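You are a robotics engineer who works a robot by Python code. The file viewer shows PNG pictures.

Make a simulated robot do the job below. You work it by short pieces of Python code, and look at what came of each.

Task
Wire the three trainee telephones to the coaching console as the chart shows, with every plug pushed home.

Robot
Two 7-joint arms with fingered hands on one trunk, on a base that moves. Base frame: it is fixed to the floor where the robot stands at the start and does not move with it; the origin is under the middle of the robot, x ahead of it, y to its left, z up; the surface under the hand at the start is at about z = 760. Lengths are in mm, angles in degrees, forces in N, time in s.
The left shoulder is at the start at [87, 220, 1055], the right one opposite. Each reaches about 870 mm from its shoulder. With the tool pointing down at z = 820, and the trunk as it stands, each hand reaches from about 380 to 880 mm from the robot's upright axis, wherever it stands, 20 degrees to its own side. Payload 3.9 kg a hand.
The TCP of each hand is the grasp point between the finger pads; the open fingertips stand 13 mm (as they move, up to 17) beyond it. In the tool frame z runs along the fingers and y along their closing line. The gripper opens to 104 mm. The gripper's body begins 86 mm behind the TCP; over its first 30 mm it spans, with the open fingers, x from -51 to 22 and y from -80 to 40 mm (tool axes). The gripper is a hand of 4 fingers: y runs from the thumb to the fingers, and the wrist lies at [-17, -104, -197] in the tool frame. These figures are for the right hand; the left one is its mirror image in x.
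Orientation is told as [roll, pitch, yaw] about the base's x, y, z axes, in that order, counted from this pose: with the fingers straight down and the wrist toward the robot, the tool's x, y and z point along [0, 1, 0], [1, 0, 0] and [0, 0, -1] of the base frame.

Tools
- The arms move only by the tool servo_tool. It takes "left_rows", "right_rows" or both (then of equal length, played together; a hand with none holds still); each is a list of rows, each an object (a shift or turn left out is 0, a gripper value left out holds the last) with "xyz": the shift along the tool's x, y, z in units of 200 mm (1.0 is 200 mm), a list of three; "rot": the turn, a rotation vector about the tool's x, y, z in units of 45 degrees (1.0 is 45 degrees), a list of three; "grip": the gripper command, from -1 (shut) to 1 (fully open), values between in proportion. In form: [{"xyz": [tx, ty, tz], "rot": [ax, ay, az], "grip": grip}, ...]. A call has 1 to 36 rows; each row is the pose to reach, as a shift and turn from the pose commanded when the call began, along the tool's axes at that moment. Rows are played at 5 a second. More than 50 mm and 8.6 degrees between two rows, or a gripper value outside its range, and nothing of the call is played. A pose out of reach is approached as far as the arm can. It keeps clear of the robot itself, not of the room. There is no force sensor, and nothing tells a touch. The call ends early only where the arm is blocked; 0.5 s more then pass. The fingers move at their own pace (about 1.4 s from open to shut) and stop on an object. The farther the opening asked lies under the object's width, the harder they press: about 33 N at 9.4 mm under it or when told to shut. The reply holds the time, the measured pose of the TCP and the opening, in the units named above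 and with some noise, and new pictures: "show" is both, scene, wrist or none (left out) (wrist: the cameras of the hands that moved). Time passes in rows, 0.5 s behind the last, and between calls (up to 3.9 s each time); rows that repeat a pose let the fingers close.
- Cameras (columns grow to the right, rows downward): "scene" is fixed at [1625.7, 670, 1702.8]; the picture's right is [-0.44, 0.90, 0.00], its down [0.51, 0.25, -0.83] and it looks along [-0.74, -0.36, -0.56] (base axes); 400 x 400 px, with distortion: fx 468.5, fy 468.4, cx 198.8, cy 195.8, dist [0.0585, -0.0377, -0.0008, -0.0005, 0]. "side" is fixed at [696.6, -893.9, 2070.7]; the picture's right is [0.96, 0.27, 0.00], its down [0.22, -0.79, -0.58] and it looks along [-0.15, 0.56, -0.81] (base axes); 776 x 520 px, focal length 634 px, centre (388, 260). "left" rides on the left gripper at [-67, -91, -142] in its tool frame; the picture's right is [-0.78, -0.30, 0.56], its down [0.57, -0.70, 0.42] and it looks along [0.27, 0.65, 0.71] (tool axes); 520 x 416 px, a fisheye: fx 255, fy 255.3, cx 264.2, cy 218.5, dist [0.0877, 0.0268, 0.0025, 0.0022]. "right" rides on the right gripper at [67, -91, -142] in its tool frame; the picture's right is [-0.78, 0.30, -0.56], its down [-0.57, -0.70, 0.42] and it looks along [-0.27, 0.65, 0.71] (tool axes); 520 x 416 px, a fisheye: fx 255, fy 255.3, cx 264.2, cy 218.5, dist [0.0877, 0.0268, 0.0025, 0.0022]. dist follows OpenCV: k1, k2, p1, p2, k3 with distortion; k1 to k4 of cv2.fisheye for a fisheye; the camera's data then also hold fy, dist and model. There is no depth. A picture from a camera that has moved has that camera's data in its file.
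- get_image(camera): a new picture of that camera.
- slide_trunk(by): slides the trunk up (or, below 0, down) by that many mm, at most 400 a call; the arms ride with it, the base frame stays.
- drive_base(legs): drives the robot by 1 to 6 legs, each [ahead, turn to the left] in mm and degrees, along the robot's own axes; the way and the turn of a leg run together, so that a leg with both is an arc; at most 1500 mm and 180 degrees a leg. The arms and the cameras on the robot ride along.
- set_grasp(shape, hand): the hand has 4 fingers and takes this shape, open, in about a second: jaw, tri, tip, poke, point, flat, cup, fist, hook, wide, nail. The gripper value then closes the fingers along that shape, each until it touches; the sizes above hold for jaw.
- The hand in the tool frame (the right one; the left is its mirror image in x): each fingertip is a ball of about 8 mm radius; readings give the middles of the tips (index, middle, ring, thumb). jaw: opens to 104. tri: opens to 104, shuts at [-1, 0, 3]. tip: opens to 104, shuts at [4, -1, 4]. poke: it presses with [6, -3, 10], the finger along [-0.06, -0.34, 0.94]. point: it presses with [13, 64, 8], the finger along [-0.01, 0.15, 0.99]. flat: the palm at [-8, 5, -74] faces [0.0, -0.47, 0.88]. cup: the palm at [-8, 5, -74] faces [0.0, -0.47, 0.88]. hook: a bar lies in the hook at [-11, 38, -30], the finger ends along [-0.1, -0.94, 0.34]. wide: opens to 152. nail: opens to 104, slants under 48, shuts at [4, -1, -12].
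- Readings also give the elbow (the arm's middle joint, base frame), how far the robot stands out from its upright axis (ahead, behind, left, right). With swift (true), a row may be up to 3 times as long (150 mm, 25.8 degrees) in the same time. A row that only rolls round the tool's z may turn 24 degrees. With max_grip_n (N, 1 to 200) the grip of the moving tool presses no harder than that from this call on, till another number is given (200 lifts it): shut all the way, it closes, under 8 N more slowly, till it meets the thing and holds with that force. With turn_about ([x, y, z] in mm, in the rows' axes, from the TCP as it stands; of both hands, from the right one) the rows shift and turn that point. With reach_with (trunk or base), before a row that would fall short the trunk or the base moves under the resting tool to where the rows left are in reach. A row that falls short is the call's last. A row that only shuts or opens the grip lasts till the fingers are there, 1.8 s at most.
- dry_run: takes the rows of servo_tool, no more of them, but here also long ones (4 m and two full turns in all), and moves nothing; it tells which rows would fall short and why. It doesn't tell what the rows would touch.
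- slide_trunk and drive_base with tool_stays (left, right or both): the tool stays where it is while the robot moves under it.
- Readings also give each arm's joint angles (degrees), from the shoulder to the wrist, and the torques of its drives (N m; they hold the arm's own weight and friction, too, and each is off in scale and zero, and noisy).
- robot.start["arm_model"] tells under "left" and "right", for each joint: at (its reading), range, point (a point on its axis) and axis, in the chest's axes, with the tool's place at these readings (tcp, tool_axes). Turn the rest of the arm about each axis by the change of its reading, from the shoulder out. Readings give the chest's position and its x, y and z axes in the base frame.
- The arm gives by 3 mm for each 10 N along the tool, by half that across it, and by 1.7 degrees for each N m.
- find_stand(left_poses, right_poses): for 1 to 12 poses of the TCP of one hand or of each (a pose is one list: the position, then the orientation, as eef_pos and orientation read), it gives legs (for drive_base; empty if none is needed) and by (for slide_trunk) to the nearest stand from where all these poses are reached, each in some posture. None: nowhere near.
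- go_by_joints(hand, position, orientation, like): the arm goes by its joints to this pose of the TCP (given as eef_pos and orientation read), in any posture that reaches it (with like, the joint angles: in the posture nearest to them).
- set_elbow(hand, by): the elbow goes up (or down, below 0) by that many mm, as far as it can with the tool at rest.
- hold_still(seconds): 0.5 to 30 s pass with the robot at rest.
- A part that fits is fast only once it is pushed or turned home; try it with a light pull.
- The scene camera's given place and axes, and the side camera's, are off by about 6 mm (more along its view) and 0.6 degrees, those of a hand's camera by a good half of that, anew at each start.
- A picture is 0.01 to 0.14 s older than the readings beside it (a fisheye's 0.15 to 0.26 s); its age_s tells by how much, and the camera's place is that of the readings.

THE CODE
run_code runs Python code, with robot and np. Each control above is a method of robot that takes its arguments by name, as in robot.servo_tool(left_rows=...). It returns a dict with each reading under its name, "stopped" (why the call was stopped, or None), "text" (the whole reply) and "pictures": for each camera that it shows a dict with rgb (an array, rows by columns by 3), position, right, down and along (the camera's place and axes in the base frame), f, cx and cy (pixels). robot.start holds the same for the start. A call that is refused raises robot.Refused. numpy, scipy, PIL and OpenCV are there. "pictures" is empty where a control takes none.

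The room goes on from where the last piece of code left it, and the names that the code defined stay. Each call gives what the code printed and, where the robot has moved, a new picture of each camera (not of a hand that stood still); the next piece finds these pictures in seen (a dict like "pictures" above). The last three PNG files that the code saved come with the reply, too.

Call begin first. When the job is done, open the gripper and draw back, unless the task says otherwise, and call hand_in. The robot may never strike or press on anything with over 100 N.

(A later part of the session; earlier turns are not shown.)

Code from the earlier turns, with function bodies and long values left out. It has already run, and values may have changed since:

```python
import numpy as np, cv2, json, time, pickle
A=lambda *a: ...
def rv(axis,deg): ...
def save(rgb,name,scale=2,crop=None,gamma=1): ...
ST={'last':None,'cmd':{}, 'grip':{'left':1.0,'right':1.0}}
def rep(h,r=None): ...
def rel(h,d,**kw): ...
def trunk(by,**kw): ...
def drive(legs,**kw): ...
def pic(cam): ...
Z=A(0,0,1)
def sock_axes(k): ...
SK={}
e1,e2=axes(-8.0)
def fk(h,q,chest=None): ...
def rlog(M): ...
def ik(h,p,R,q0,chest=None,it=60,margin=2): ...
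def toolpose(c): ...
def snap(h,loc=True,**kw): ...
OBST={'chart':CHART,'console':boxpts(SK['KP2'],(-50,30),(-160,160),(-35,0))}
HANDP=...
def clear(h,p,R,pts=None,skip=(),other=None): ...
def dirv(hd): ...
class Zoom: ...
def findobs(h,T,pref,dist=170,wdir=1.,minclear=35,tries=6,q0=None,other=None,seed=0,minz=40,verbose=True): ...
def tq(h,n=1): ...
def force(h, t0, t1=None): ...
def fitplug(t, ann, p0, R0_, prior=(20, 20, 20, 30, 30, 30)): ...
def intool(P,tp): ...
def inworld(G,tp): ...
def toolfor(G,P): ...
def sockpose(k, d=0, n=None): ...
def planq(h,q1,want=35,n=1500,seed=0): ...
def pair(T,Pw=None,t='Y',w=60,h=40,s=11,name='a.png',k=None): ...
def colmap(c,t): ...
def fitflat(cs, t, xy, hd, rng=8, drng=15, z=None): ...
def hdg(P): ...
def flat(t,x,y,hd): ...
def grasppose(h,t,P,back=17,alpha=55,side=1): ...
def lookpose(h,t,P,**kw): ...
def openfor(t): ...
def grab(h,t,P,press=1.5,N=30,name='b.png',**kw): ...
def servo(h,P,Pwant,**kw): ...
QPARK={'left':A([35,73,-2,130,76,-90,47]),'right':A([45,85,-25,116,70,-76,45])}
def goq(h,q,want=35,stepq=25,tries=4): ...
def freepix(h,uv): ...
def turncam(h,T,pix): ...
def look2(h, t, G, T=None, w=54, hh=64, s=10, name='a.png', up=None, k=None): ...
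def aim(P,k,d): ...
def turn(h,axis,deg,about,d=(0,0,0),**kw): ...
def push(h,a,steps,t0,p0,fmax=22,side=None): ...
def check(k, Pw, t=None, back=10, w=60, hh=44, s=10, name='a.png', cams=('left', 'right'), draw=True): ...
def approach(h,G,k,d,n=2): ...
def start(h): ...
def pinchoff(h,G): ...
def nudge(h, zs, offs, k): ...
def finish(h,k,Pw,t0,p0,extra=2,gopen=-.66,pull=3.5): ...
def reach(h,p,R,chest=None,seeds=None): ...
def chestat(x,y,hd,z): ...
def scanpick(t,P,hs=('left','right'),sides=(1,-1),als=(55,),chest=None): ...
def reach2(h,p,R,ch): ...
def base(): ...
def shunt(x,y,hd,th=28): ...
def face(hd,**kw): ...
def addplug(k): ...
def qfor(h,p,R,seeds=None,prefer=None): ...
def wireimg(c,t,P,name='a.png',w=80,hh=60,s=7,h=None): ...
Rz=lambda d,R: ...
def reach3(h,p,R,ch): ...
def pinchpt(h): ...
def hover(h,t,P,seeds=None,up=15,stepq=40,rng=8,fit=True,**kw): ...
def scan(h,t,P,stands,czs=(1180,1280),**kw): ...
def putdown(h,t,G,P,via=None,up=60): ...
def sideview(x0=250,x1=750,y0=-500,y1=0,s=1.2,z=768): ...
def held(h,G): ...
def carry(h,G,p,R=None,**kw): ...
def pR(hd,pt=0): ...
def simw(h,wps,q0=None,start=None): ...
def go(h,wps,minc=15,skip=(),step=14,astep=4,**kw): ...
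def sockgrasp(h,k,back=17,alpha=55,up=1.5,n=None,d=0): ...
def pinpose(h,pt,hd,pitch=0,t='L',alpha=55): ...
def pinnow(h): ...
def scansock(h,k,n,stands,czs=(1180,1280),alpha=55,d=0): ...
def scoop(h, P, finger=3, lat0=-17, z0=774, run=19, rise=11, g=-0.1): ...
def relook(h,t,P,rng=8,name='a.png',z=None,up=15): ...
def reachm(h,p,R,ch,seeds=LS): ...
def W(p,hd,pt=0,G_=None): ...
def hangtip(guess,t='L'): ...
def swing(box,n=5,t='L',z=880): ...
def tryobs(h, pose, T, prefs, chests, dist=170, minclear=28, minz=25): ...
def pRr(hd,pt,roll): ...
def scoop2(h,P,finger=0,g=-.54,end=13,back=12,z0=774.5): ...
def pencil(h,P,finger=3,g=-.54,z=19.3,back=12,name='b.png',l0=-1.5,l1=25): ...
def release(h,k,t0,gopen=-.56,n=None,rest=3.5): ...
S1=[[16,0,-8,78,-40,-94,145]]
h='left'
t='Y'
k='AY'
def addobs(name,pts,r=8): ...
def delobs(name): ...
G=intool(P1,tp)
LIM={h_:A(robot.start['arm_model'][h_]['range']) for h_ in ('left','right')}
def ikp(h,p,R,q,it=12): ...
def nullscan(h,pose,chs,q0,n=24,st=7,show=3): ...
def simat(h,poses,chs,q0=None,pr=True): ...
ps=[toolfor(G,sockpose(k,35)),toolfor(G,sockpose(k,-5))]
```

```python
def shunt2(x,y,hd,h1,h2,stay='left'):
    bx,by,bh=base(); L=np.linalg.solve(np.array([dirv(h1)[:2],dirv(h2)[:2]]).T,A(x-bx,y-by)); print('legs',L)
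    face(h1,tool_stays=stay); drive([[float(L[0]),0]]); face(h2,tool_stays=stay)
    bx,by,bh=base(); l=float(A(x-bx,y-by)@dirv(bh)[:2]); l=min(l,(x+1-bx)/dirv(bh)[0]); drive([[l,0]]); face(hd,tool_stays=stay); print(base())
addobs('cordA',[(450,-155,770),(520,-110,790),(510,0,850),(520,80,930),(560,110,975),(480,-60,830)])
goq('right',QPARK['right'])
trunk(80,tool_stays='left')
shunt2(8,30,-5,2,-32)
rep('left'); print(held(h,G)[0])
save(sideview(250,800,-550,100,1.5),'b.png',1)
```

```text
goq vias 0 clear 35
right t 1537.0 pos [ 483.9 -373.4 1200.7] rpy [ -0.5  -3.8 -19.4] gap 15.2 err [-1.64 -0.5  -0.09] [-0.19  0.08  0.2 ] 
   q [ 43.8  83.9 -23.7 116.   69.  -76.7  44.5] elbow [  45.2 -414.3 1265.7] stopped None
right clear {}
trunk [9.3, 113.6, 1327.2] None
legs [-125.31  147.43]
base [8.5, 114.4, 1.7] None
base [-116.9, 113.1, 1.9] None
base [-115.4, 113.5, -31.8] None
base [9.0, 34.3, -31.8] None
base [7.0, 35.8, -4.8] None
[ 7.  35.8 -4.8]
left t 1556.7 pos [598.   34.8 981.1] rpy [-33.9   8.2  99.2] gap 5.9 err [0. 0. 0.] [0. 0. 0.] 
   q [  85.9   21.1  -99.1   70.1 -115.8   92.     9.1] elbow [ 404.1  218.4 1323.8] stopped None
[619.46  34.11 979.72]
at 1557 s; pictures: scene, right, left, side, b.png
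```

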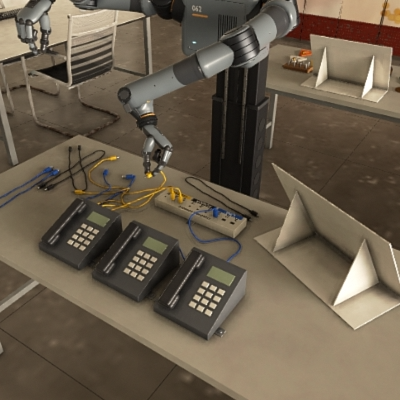

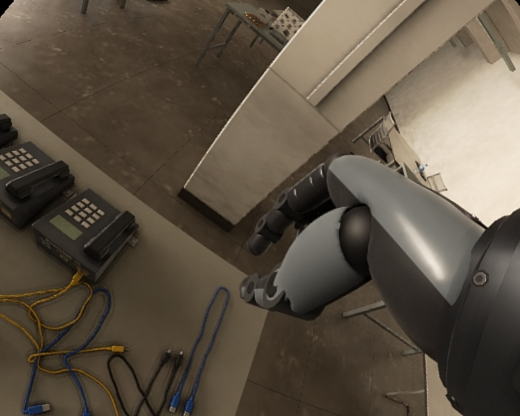

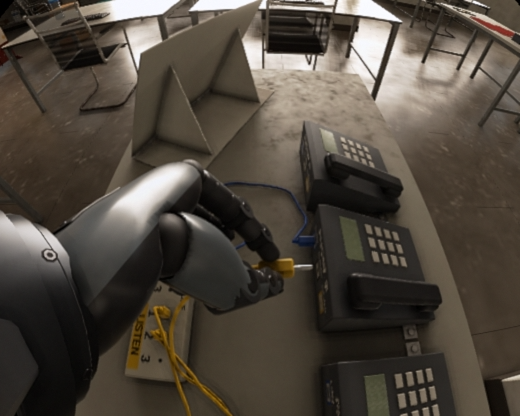

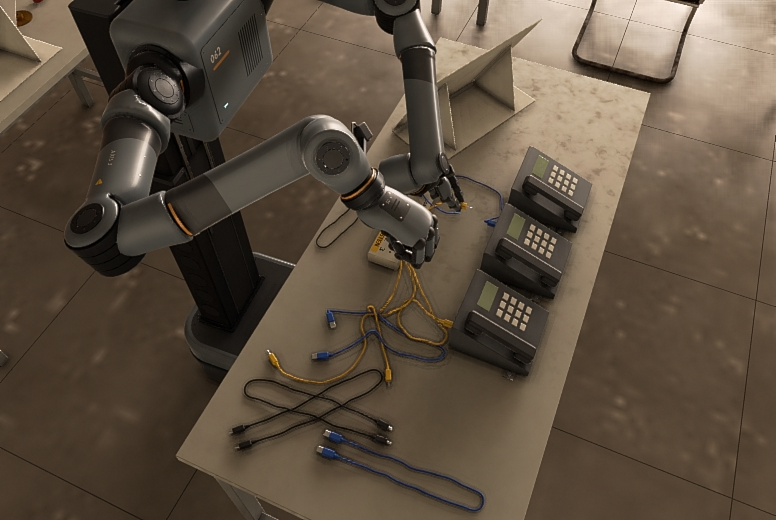

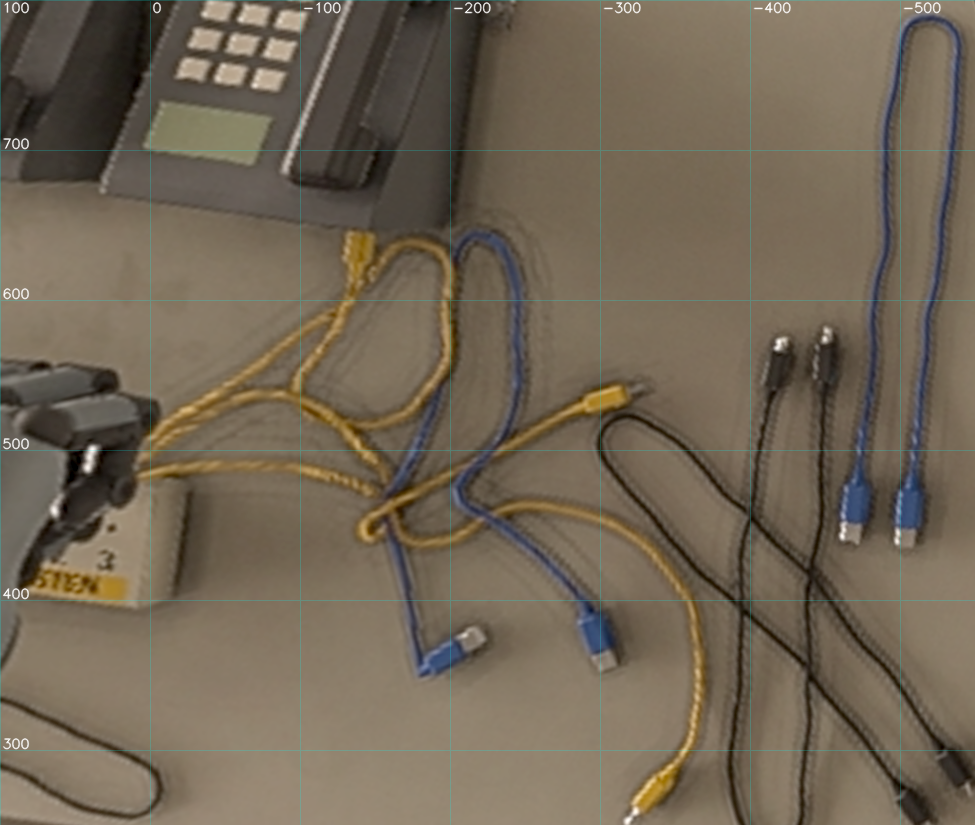

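```python
delobs('cordA')
t0=tq(h,2)
go(h,[W((650,150,940),-8),W((672,235,870),-8),toolfor(G,sockpose(k,28))],step=14,skip=('cordlow',))
print(ST['last']['left_finger_gap'])
addobs('cordA',[(450,-155,775),(520,-110,790),(520,0,790),(570,150,800),(600,260,800),(640,270,800)],10)
save(sideview(250,800,-550,350,1.3),'b.png',1)
q=findobs('right',SK[k]-e1*14,(-.4,-.85,.35),dist=170,minclear=25,minz=35,wdir=1.3)
```

```text
sim left err 0 margin 26 [  65.   30. -106.   46. -123.   61.   -8.] {'phoneA': (33, 'hand5'), 'plugKL3': (23, 'hand15')}
left t 1562.5 pos [665.6 267.  803.3] rpy [-30.1   7.4 100. ] gap 5.9 err [-0.31 -2.37  0.28] [-0.15 -0.   -0.13] 
   q [  64.8   30.3 -106.    45.9 -123.2   61.3   -8.2] elbow [ 378.4  297.7 1233.1] stopped None
5.9
obs right cost 5.0 q [ 31.   5. -49.  58.  32.   7.  -2.] cam [511.  51. 952.] d 325 dir [-0.59 -0.66  0.47] pix [116. 255.] {'phoneB': (30, 'hand5'), 'hsB': (29, 'hand5'), 'other': (35, 'hand2/hand19')}
at 1562 s; pictures: scene, left, side, b.png
```

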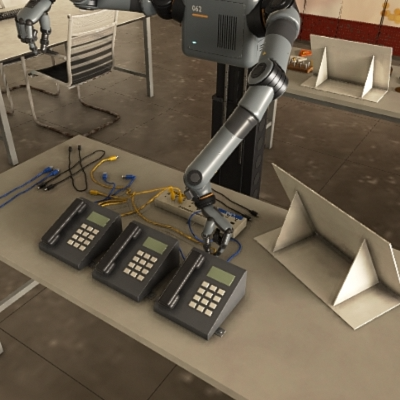

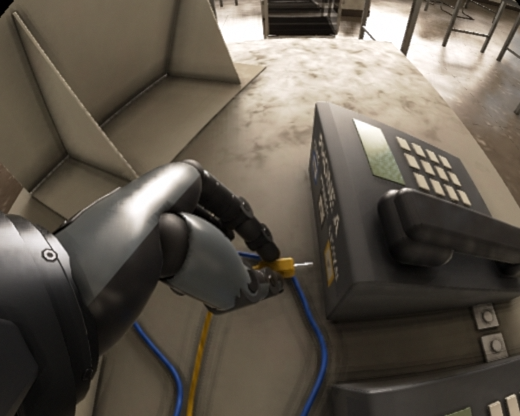

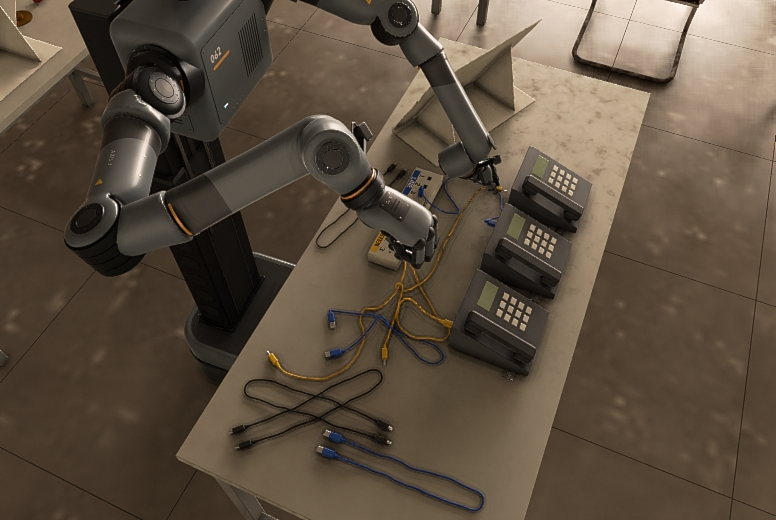

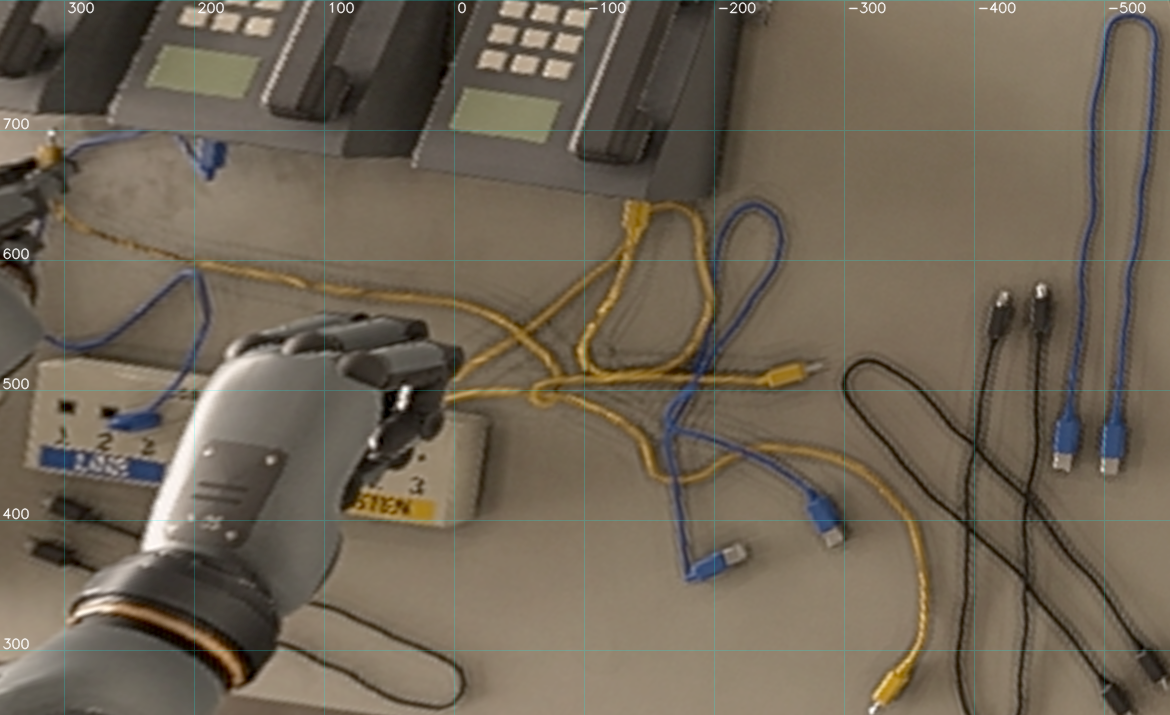

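```python
addobs('cordA',[(495,-70,810),(560,-20,800),(590,150,790),(630,260,800),(640,270,800)],10)
goq('right',q,want=28)
zo,zw,P,tp=look2(h,t,G,T=SK[k]-e1*26,w=64,hh=64,s=10)
```

```text
goq vias 1 clear 26
right t 1573.2 pos [675.8 106.9 910.5] rpy [  3.4 -45.   37.6] gap 15.2 err [-0.58 -0.35 -0.79] [ 0.11 -0.17  0.19] 
   q [ 32.1   5.5 -49.6  58.   36.9   6.9  -5.3] elbow [ 234.1 -198.9 1094.4] stopped None
right clear {'phoneB': (28, 'hand5'), 'hsB': (29, 'hand5')}
no sockets seen
loc right ['AY', 'BP'] shift [ 0.53  0.87 -0.27] [ 0.01 -0.06 -0.05] rms 0.02
pred right {'tip': [401.0, 292.0], 'base': [297.0, 322.0], 'rear': [69.0, 388.0], 'boot': [-26.0, 415.0]}
pred left {'tip': [416.0, 321.0], 'base': [294.0, 317.0], 'rear': [36.0, 309.0], 'boot': [-67.0, 305.0]}
at 1574 s; pictures: scene, right, side, a.png
```

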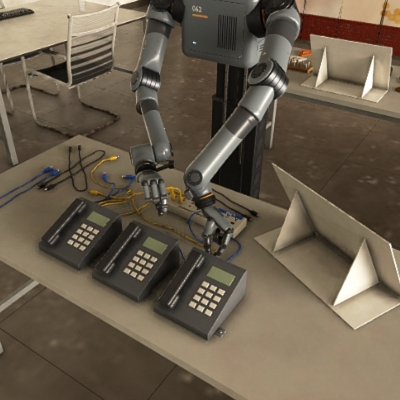

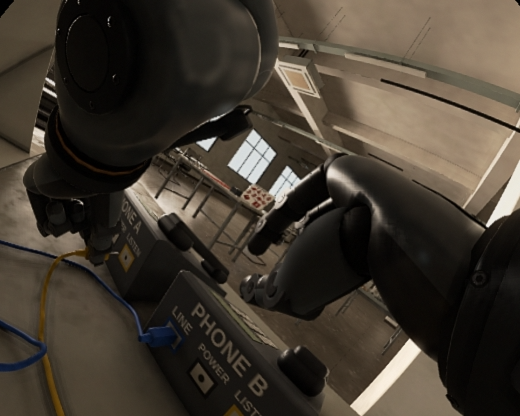

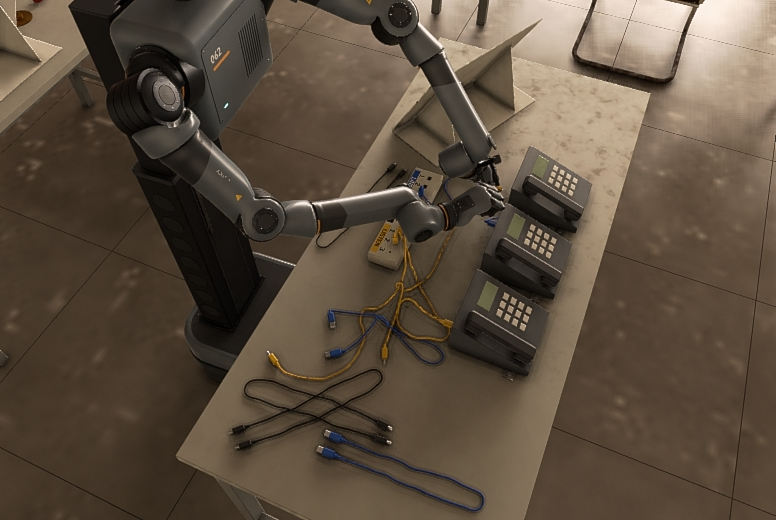

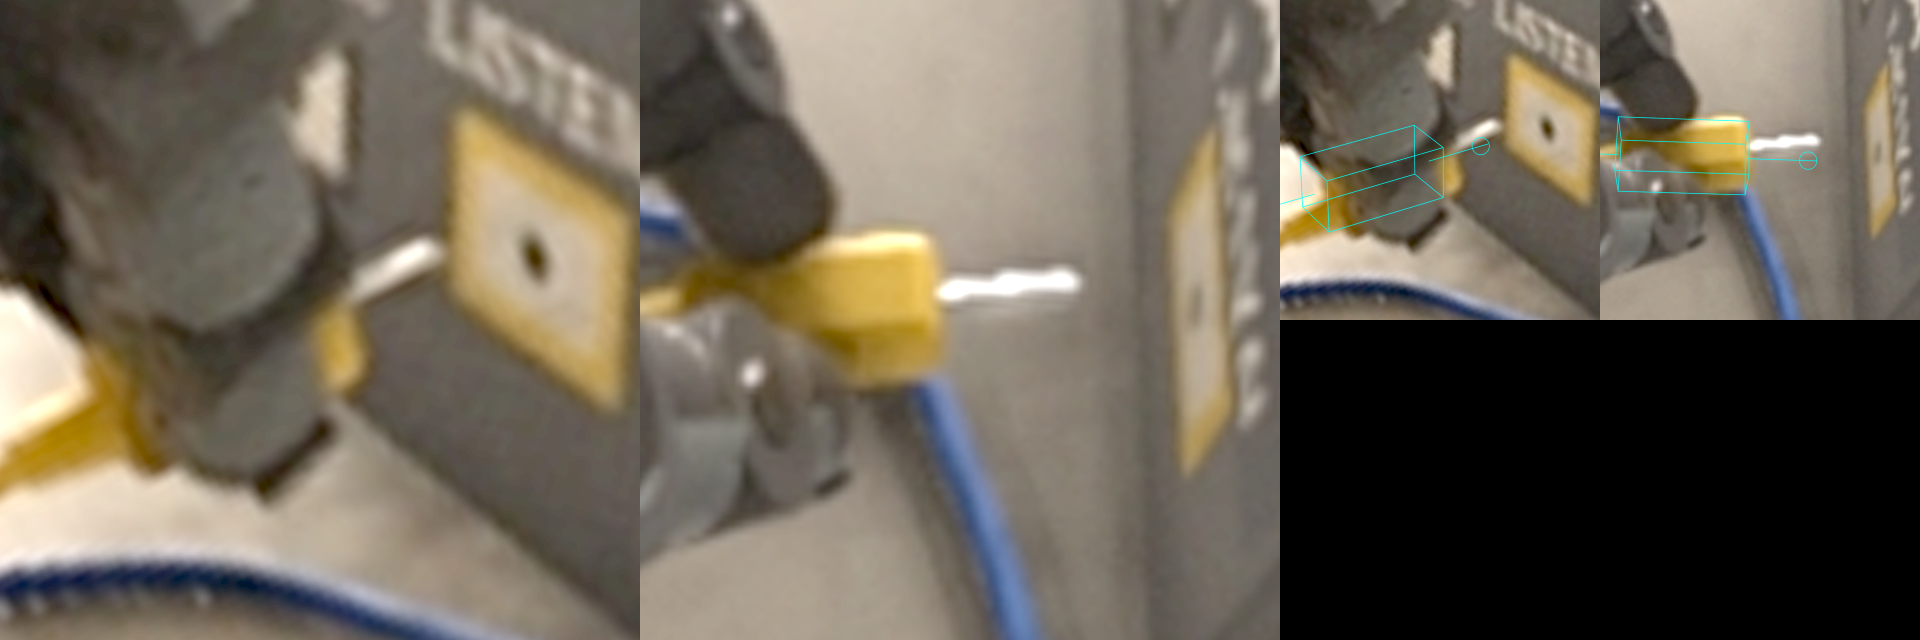

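```python
print(zw.px(SK[k]),zo.px(SK[k]))
dw=zw.px(SK[k])-A(558,303); do=zo.px(SK[k])-A(535,258); print(dw,do)
ann=[(zo,'tip',*(A(438,247)+do)),(zo,'base',*(A(343,300)+do)),(zo,'boot',*(A(15,462)+do)),(zw,'tip',*(A(440,287)+dw)),(zw,'base',*(A(300,298)+dw)),(zw,'rear',*(A(50,315)+dw))]
P1=fitplug(t,ann,*P,prior=(3,4,4,.5,15,15))
print(P1[0],hdg(P1),np.degrees(np.arcsin(P1[1][2,0])))
G=intool(P1,tp)
print(simw(h,[toolfor(G,sockpose(k,24)),toolfor(G,sockpose(k,0))]))
```

```text
[575.91 327.96] [534.32 257.72]
[17.91 24.96] [-0.68 -0.28]
fit dx [  2.94  -1.85   2.63  -0.   -12.5    0.08] res mm [-0.4 -0.1 -1.  -0.1  0.7 -0.2 -0.8  0.6  0.7  0.2  0.4 -0.1]
[689.27 266.69 803.31] -7.846508761675078 12.607033969348365
(array([  61.81,   14.8 ,  -94.72,   10.79, -115.64,   64.  ,  -40.97]), np.float64(5.38939675540531e-07), 8.787819594192031, {'chart': (51, 'fore'), 'console': (54, 'hand13'), 'phoneA': (8, 'hand5'), 'hsA': (23, 'hand6'), 'phoneB': (27, 'hand15'), 'hsB': (41, 'hand17'), 'phoneC': (134, 'hand17'), 'hsC': (245, 'hand17'), 'plugKY2': (92, 'hand17'), 'plugCY': (262, 'hand17'), 'plugKY1': (75, 'hand17'), 'plugBL': (60, 'hand7'), 'plugKL3': (35, 'hand15'), 'cordlow': (158, 'hand17'), 'cordA': (11, 'hand5'), 'table': (51, 'hand6'), 'other': (-2, 'hand17/hand3')})
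at 1574 s; pictures: none, as the robot has not moved
```

```python
ps=[toolfor(G,sockpose(k,22)),toolfor(G,sockpose(k,-8))]
for cz in (1330,1300,1270,1240): simat(h,ps,(7,36,-4.8,cz))
for cz in (1300,1270): simat(h,ps,(7,36,-12,cz))
print(HANDP[17] if not isinstance(HANDP,dict) else HANDP.keys())
```

```text
(7, 36, -4.8, 1330) [(0, 28, 58), (23, 2, 89)] [  60.   10.  -44.    4. -162.   63.  -46.]
(7, 36, -4.8, 1300) [(0, 38, 43), (0, 20, 70)] [  65.   21.  -94.   22. -117.   69.  -38.]
(7, 36, -4.8, 1270) [(0, 41, 29), (0, 31, 50)] [  69.   28.  -97.   34. -114.   72.  -34.]
(7, 36, -4.8, 1240) [(0, 39, 19), (0, 39, 34)] [  73.   33.  -99.   42. -112.   74.  -32.]
(7, 36, -12, 1300) [(0, 44, 22), (0, 37, 37)] [  64.   37.  -98.   39. -114.   69.  -29.]
(7, 36, -12, 1270) [(0, 42, 11), (0, 43, 24)] [  67.   42.  -99.   47. -113.   72.  -28.]
[ -17. -104. -197.   55.]
at 1574 s; pictures: none, as the robot has not moved
```

```python
go('right',[(ST['cmd']['right'][0]+A(-60,-70,70),ST['cmd']['right'][1])],quiet=True,step=20)
trunk(1295-ST['last']['chest position'][2],tool_stays='left')
c=snap(h,verbose=False)
Pc=inworld(G,toolpose(c)); off=P1[0]-Pc[0]; print('off',off)
Pw=sockpose(k,22)
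pp,Rp=toolfor(G,(Pw[0]-off,Pw[1])); 
go(h,[(pp,Rp)],skip=('cordA',),step=5,astep=2.5)
qs=[findobs('right',SK[k]-e1*14,pref,dist=170,minclear=22,minz=35,wdir=1.3,other=(*toolfor(G,sockpose(k,10)),ik(h,*toolfor(G,sockpose(k,10)),ST['last']['left_joint angles'])[3])) for pref in [(-.4,-.85,.35),(-.3,-.9,.2)]]
```

```text
sim right err 0 margin 32 [ 15.  19. -41.  94.  28. -10.  -2.] {'hsB': (33, 'hand0')}
trunk [8.7, 33.6, 1295.6] None
off [-0.41 -0.1  -0.1 ]
sim left err 0 margin 40 [  68.   31. -102.   42. -114.   70.  -27.] {'chart': (33, 'fore'), 'phoneA': (29, 'hand5'), 'cordA': (13, 'hand5')}
left t 1583.0 pos [669.3 269.2 805.5] rpy [-17.9   3.1 101.3] gap 5.7 err [-0.92 -1.62 -0.2 ] [0.07 0.36 0.14] 
   q [  68.2   31.  -102.5   41.6 -112.7   70.2  -27.6] elbow [ 387.1  294.7 1212. ] stopped None
obs right cost 6.5 q [ 26.  10. -44.  72.  27.  -9.   1.] cam [497.  23. 946.] d 350 dir [-0.58 -0.7   0.42] pix [135. 209.] {'phoneB': (27, 'hand0'), 'hsB': (26, 'hand12'), 'other': (32, 'hand4/hand17')}
obs right cost 9.3 q [ 44.  21. -71.  78.  18. -47.  27.] cam [475.  48. 959.] d 353 dir [-0.64 -0.62  0.45] pix [245.  74.] {'phoneB': (27, 'hand11'), 'hsB': (41, 'hand11'), 'phoneC': (47, 'hand12'), 'plugKY2': (45, 'hand8'), 'plugKY1': (45, 'hand8'), 'cordA': (27, 'hand5'), 'other': (37, 'hand14/hand17')}
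at 1583 s; pictures: scene, right, left, side
```

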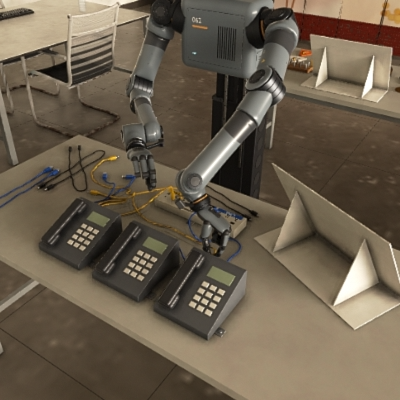

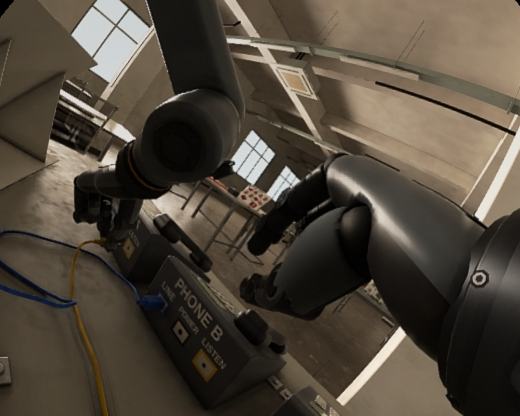

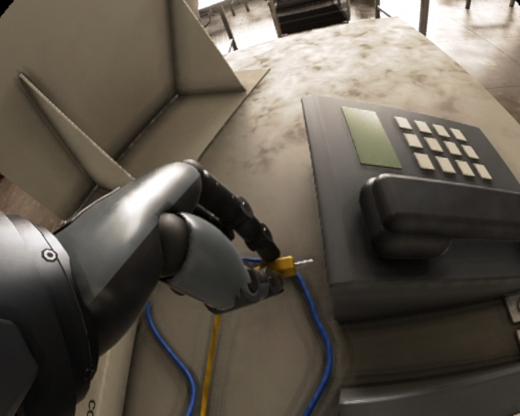

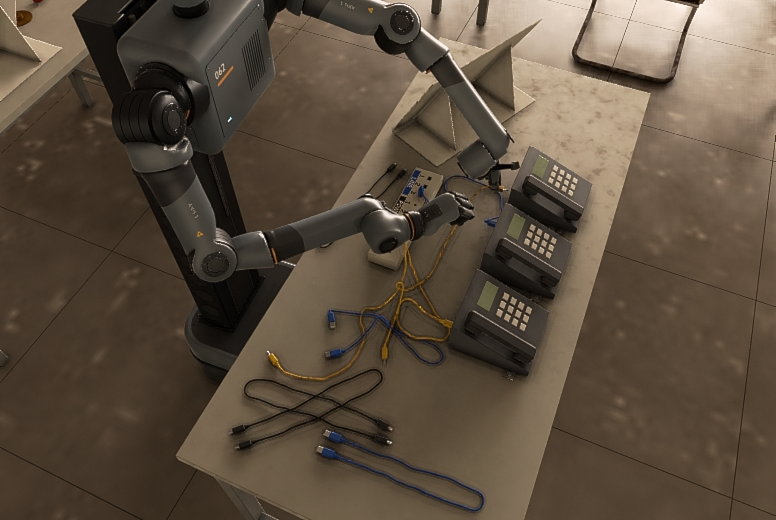

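```python
goq('right',qs[0],want=24)
zo,zw,P,tp=look2(h,t,G,T=SK[k]-e1*22,w=64,hh=56,s=10)
```

```text
goq vias 0 clear 23
right t 1588.3 pos [659.4  75.2 886.1] rpy [  2.7 -37.6  37.7] gap 15.2 err [0.95 0.69 0.09] [ 0.04 -0.06  0.18] 
   q [ 25.8   9.9 -44.3  71.9  27.   -8.8   0.2] elbow [ 209.5 -228.1 1044.2] stopped None
right clear {'phoneB': (27, 'hand0'), 'hsB': (25, 'hand12')}
no sockets seen
loc right ['AY', 'BP', 'BY'] shift [ 0.16  0.39 -0.58] [-0.02 -0.01  0.02] rms 0.02
pred right {'tip': [420.0, 251.0], 'base': [317.0, 276.0], 'rear': [90.0, 332.0], 'boot': [-4.0, 354.0]}
pred left {'tip': [441.0, 268.0], 'base': [319.0, 275.0], 'rear': [70.0, 287.0], 'boot': [-25.0, 292.0]}
at 1589 s; pictures: scene, right, side, a.png
```

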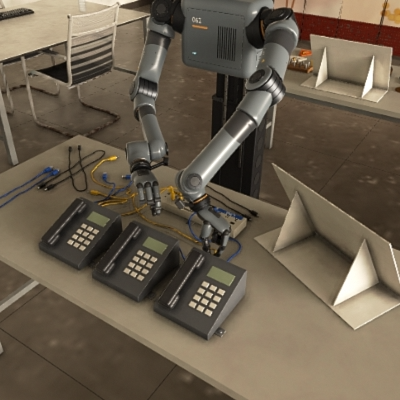

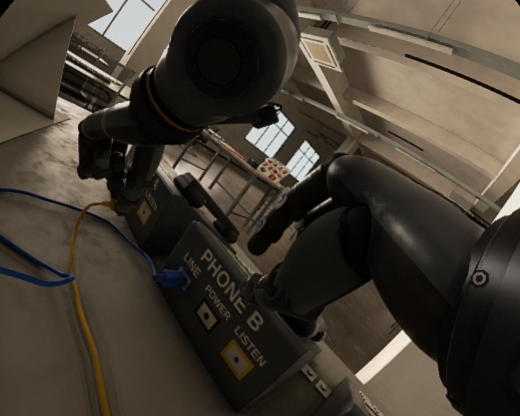

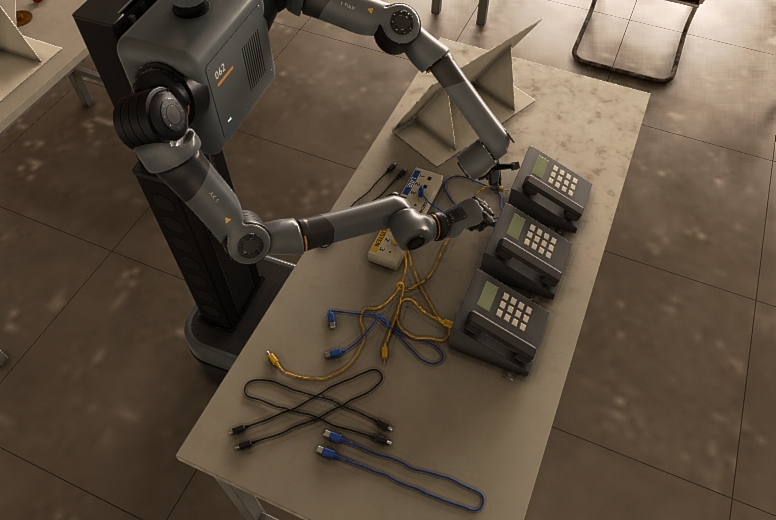

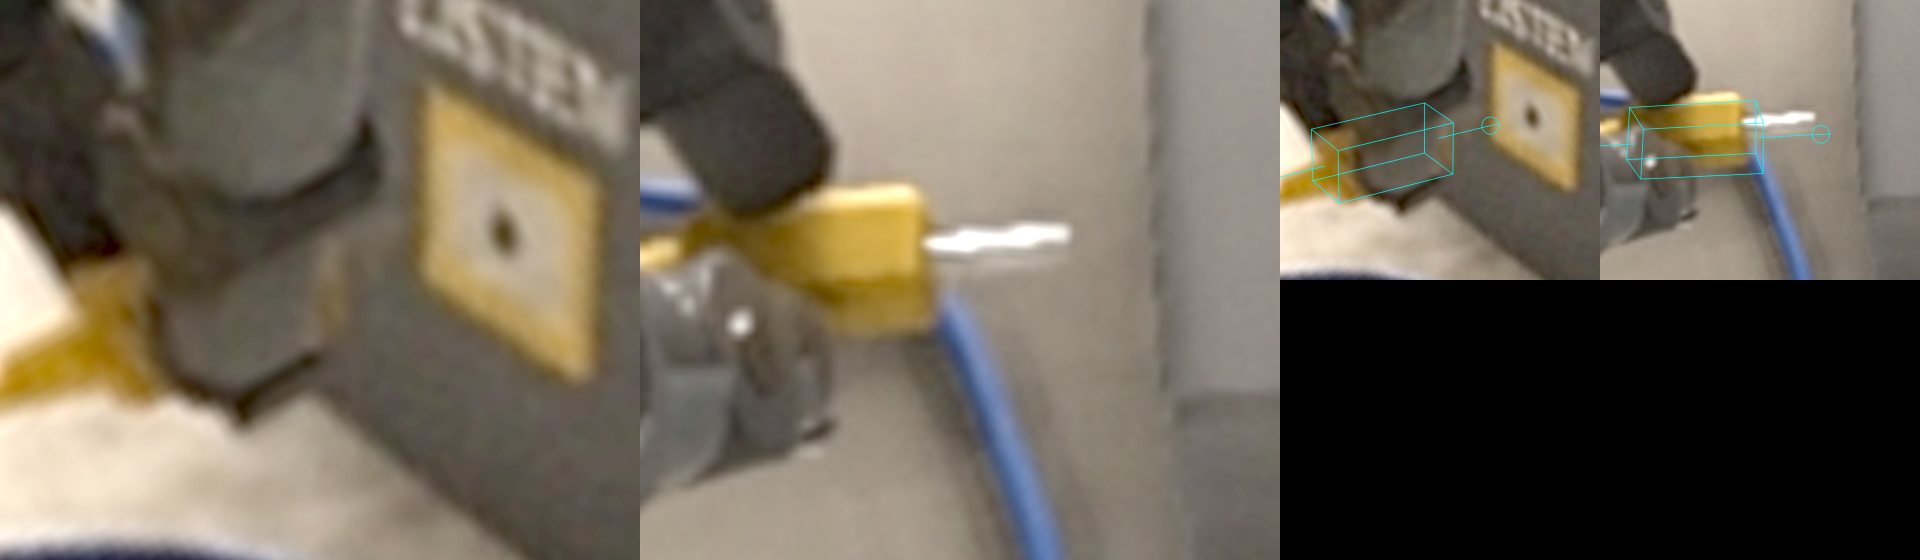

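```python
t0,p0=start(h)
rel(h,e1*6,step=2,quiet=True,hold=1); print(force(h,t0))
def obsz(k,h,w=40,hh=36,s=16,name='a.png',back=6,n=3):
    o='left' if h=='right' else 'right'
    cs=[snap(o,verbose=False)]+[pic(o) for i in range(n-1)]
    c=dict(cs[0]); c['rgb']=np.mean([x['rgb'] for x in cs],0).astype(np.uint8)
    a=sock_axes(k)[2]
    z=Zoom(c,SK[k]+a*back,w=w,h=hh,s=s); z2=Zoom(snap(h,verbose=False),SK[k]+a*(back+6),w=w,h=hh,s=s)
    ex,ey,_=sock_axes(k)
    print('hole',z.px(SK[k]),'per mm right',z.px(SK[k]+ex)-z.px(SK[k]),'down',z.px(SK[k]+ey)-z.px(SK[k]),'out',z.px(SK[k]+a)-z.px(SK[k]))
    save(np.hstack([z.im,z2.im]),name,1); return z,z2
z,z2=obsz(k,h)
```

```text
[0.02 0.41 0.52]
hole [399.6  308.01] per mm right [5.   9.12] down [-7.18 12.54] out [-13.26  -3.39]
at 1595 s; pictures: scene, left, side, a.png
```

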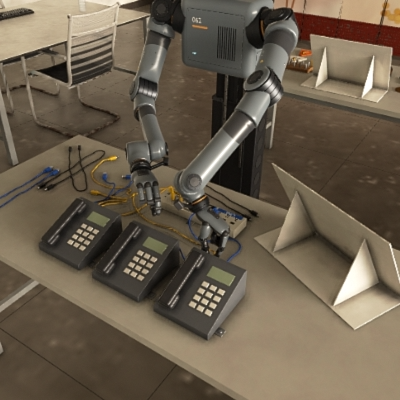

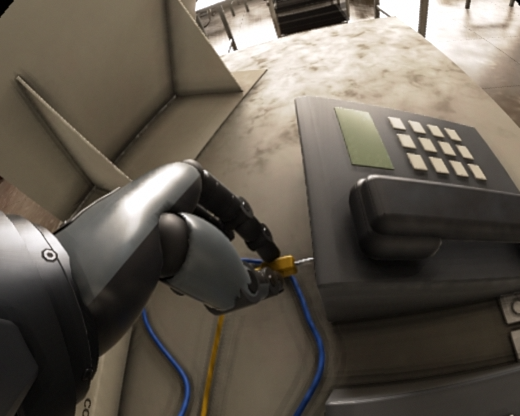

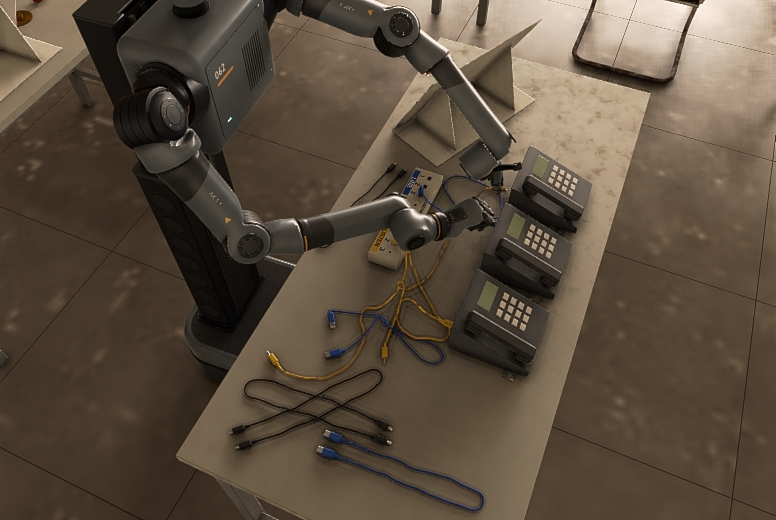

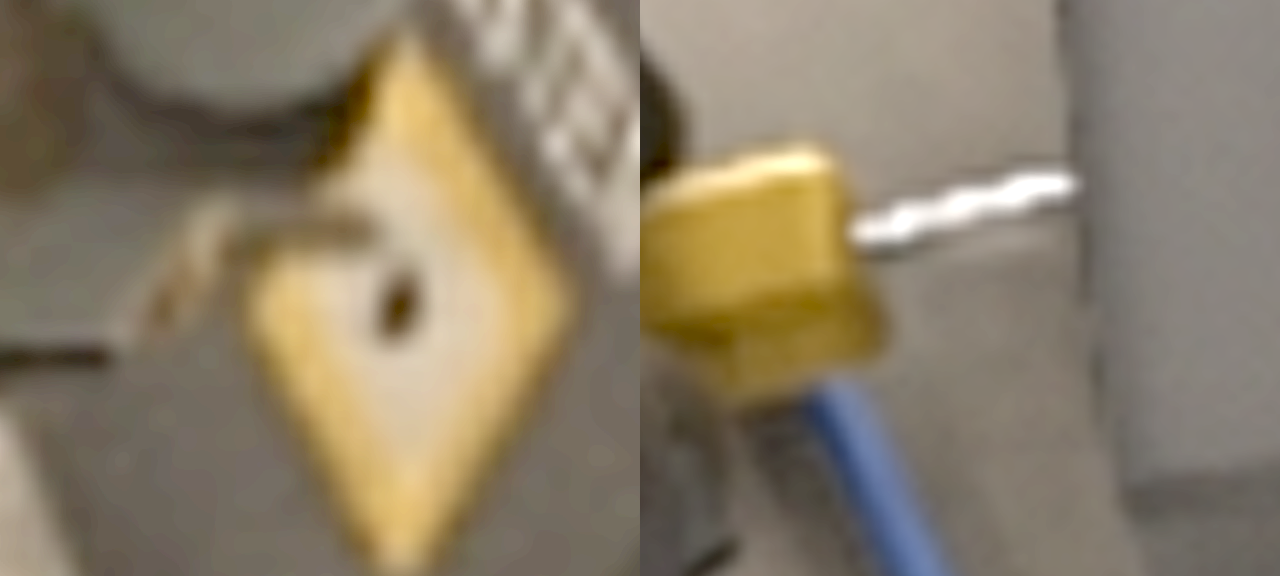

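```python
b=A(29,40)
Pc=inworld(G,toolpose(z2.c))
ann=[(z,'tip',378,228),(z,'base',215,226),(z2,'tip',*(A(440,208)+b)),(z2,'base',*(A(215,255)+b))]
P1=fitplug(t,ann,*Pc,prior=(4,4,4,.5,15,15))
ex,ey,a=sock_axes(k)
tip=P1[0]+P1[1][:,0]*14
print('tip rel right,down,out',[(tip-SK[k])@v for v in (ex,ey,a)],hdg(P1),np.degrees(np.arcsin(P1[1][2,0])))
```

```text
fit dx [ 0.47 -1.38  4.75 -0.   -6.17  5.43] res mm [ 0.5  0.8  0.1 -0.1 -1.4 -0.4  0.7 -0.1]
tip rel right,down,out [np.float64(-0.17480525665871172), np.float64(-4.599100373105898), np.float64(1.7378090032877516)] -2.437811394429001 5.912427363427882
at 1595 s; pictures: none, as the robot has not moved
```

```python
rel(h,ey*4.5+ex*.3,step=2,quiet=True,hold=1)
rel(h,e1*1.5,step=2,quiet=True,hold=1); print(force(h,t0))
z,z2=obsz(k,h)
```

```text
[-0.27  0.14  0.47]
hole [399.6  308.01] per mm right [5.   9.11] down [-7.18 12.54] out [-13.26  -3.4 ]
at 1602 s; pictures: scene, left, side, a.png
```

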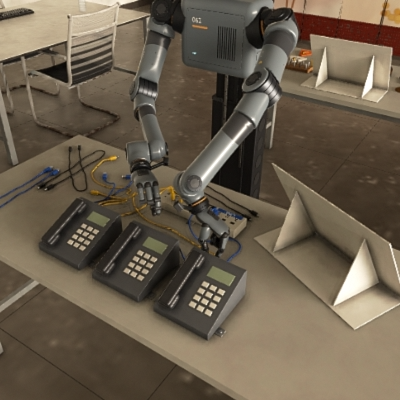

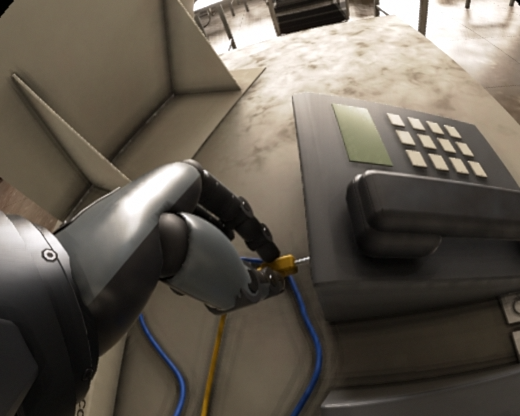

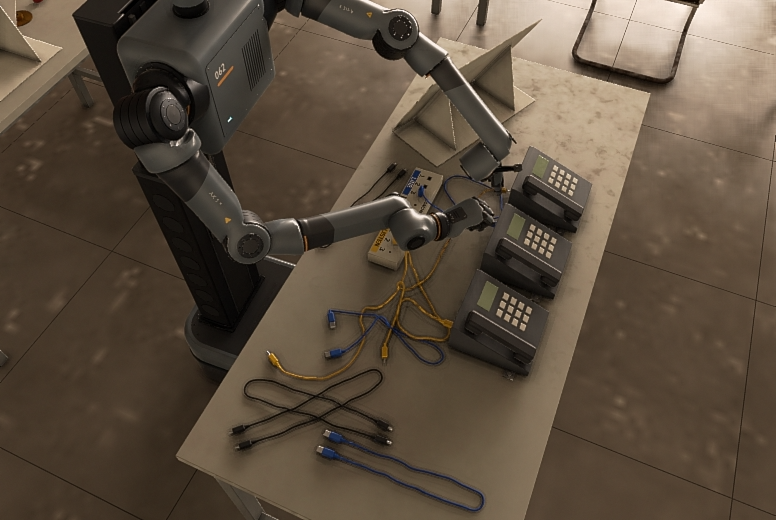

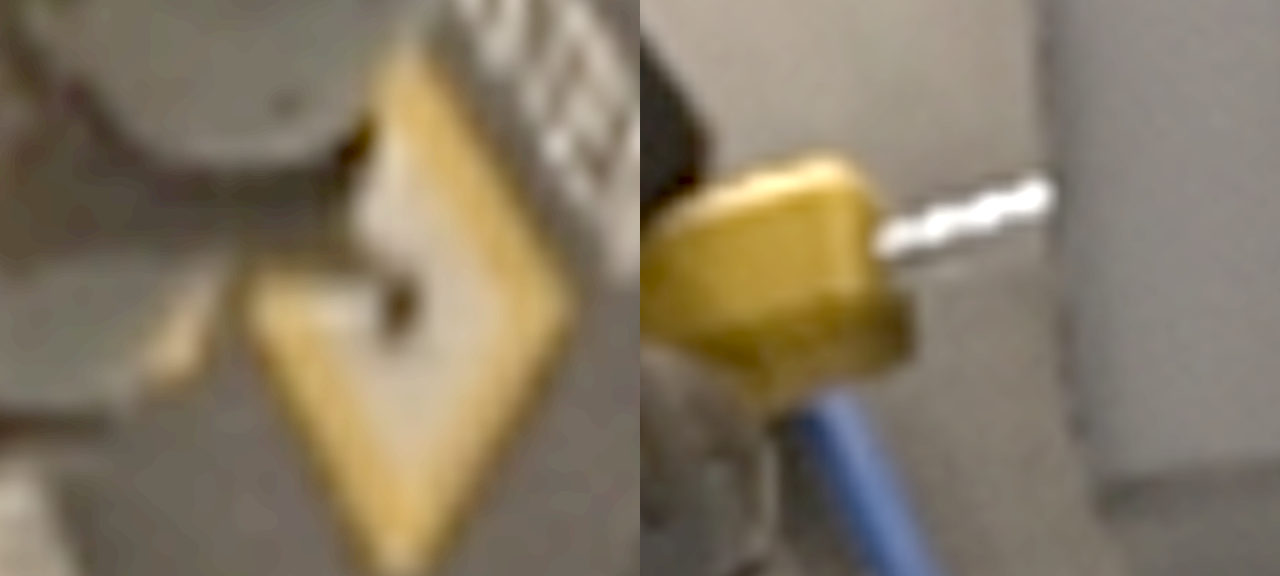

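```python
rel(h,ey*.7+ex*.3,step=2,quiet=True,hold=1)
t0,p0=start(h)
push(h,e1,[1.2,1.2,1.2,1.2],t0,p0,fmax=4)
z,z2=obsz(k,h)
```

```text
cmd 1.2 meas 1.4 side [-0.2 -1.6 -1.1] F [0. 0. 1.] gap 6.8
cmd 2.4 meas 3.2 side [-0.1 -0.4 -0.7] F [ 0. -0. -1.] gap 6.9
cmd 3.6 meas 4.4 side [-0.2 -1.7  0. ] F [-1.  0.  1.] gap 7.1
cmd 4.8 meas 4.7 side [-0.2 -1.2 -0.2] F [-2.  0.  0.] gap 7.1
hole [399.57 308.01] per mm right [5.   9.12] down [-7.19 12.53] out [-13.25  -3.39]
at 1610 s; pictures: scene, left, side, a.png
```

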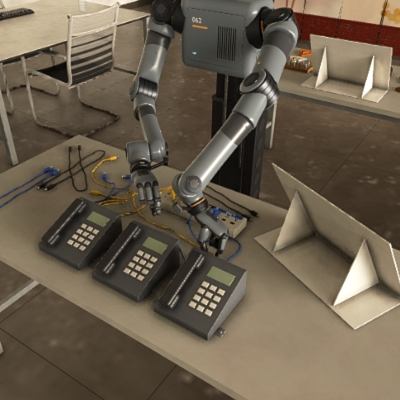

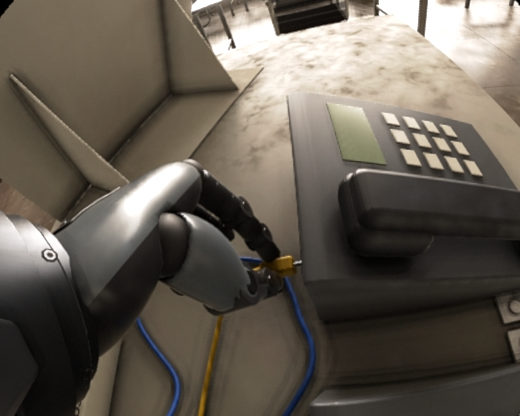

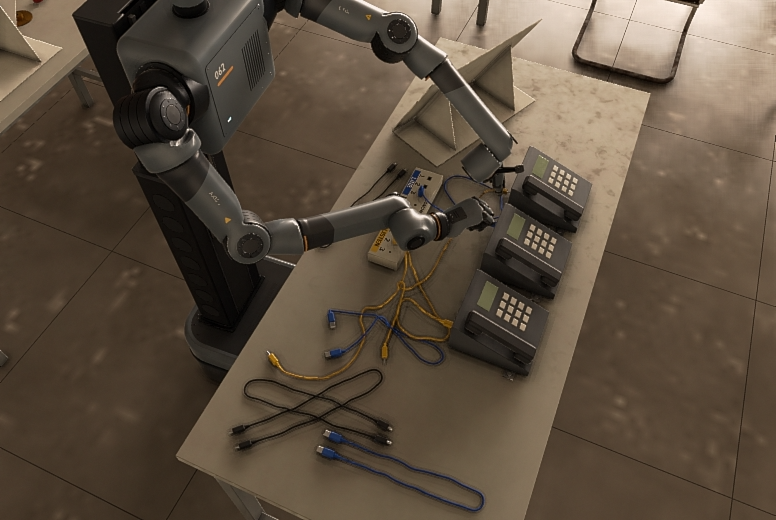

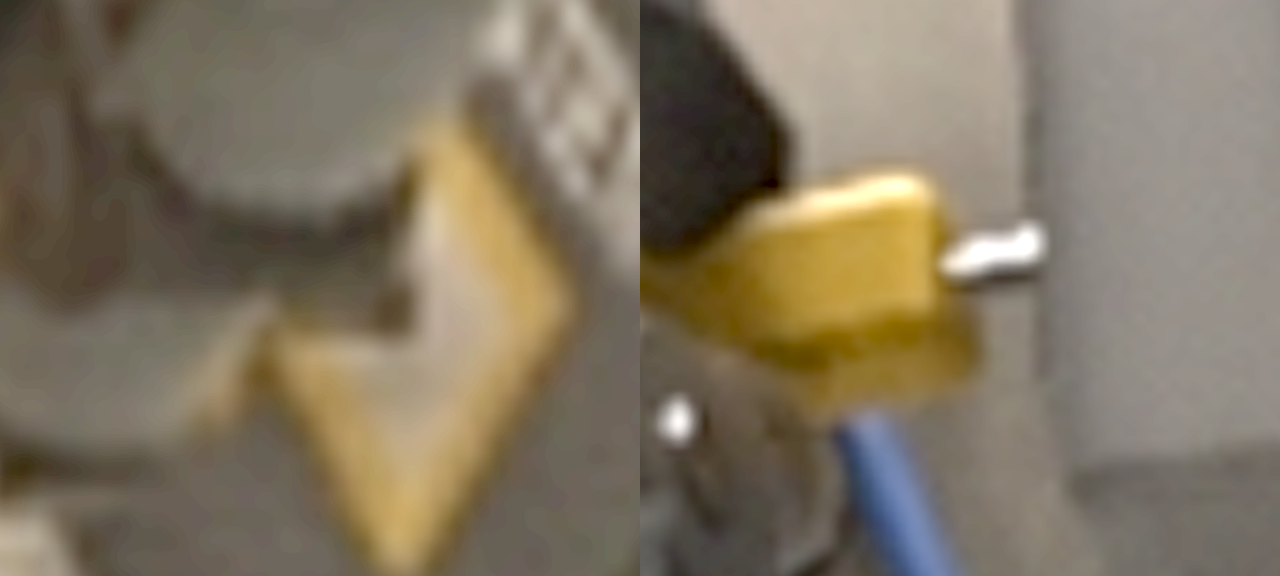

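```python
rel(h,Z*2,step=1,quiet=True,hold=1); print(force(h,t0))
push(h,e1,[1.5,1.5],t0,p0,fmax=6)
Pw=sockpose(k,0)
zs=check(k,sockpose(k,7),back=16,w=70,hh=44,s=10)
```

```text
[-1.22 -0.19 -0.06]
cmd 6.3 meas 4.7 side [-0.2 -1.3  1. ] F [-2.  1.  0.] gap 6.2
cmd 7.8 meas 6.9 side [-0.1 -0.9  2. ] F [-2.  3. -1.] gap 6.1
at 1614 s; pictures: scene, side, a.png
```

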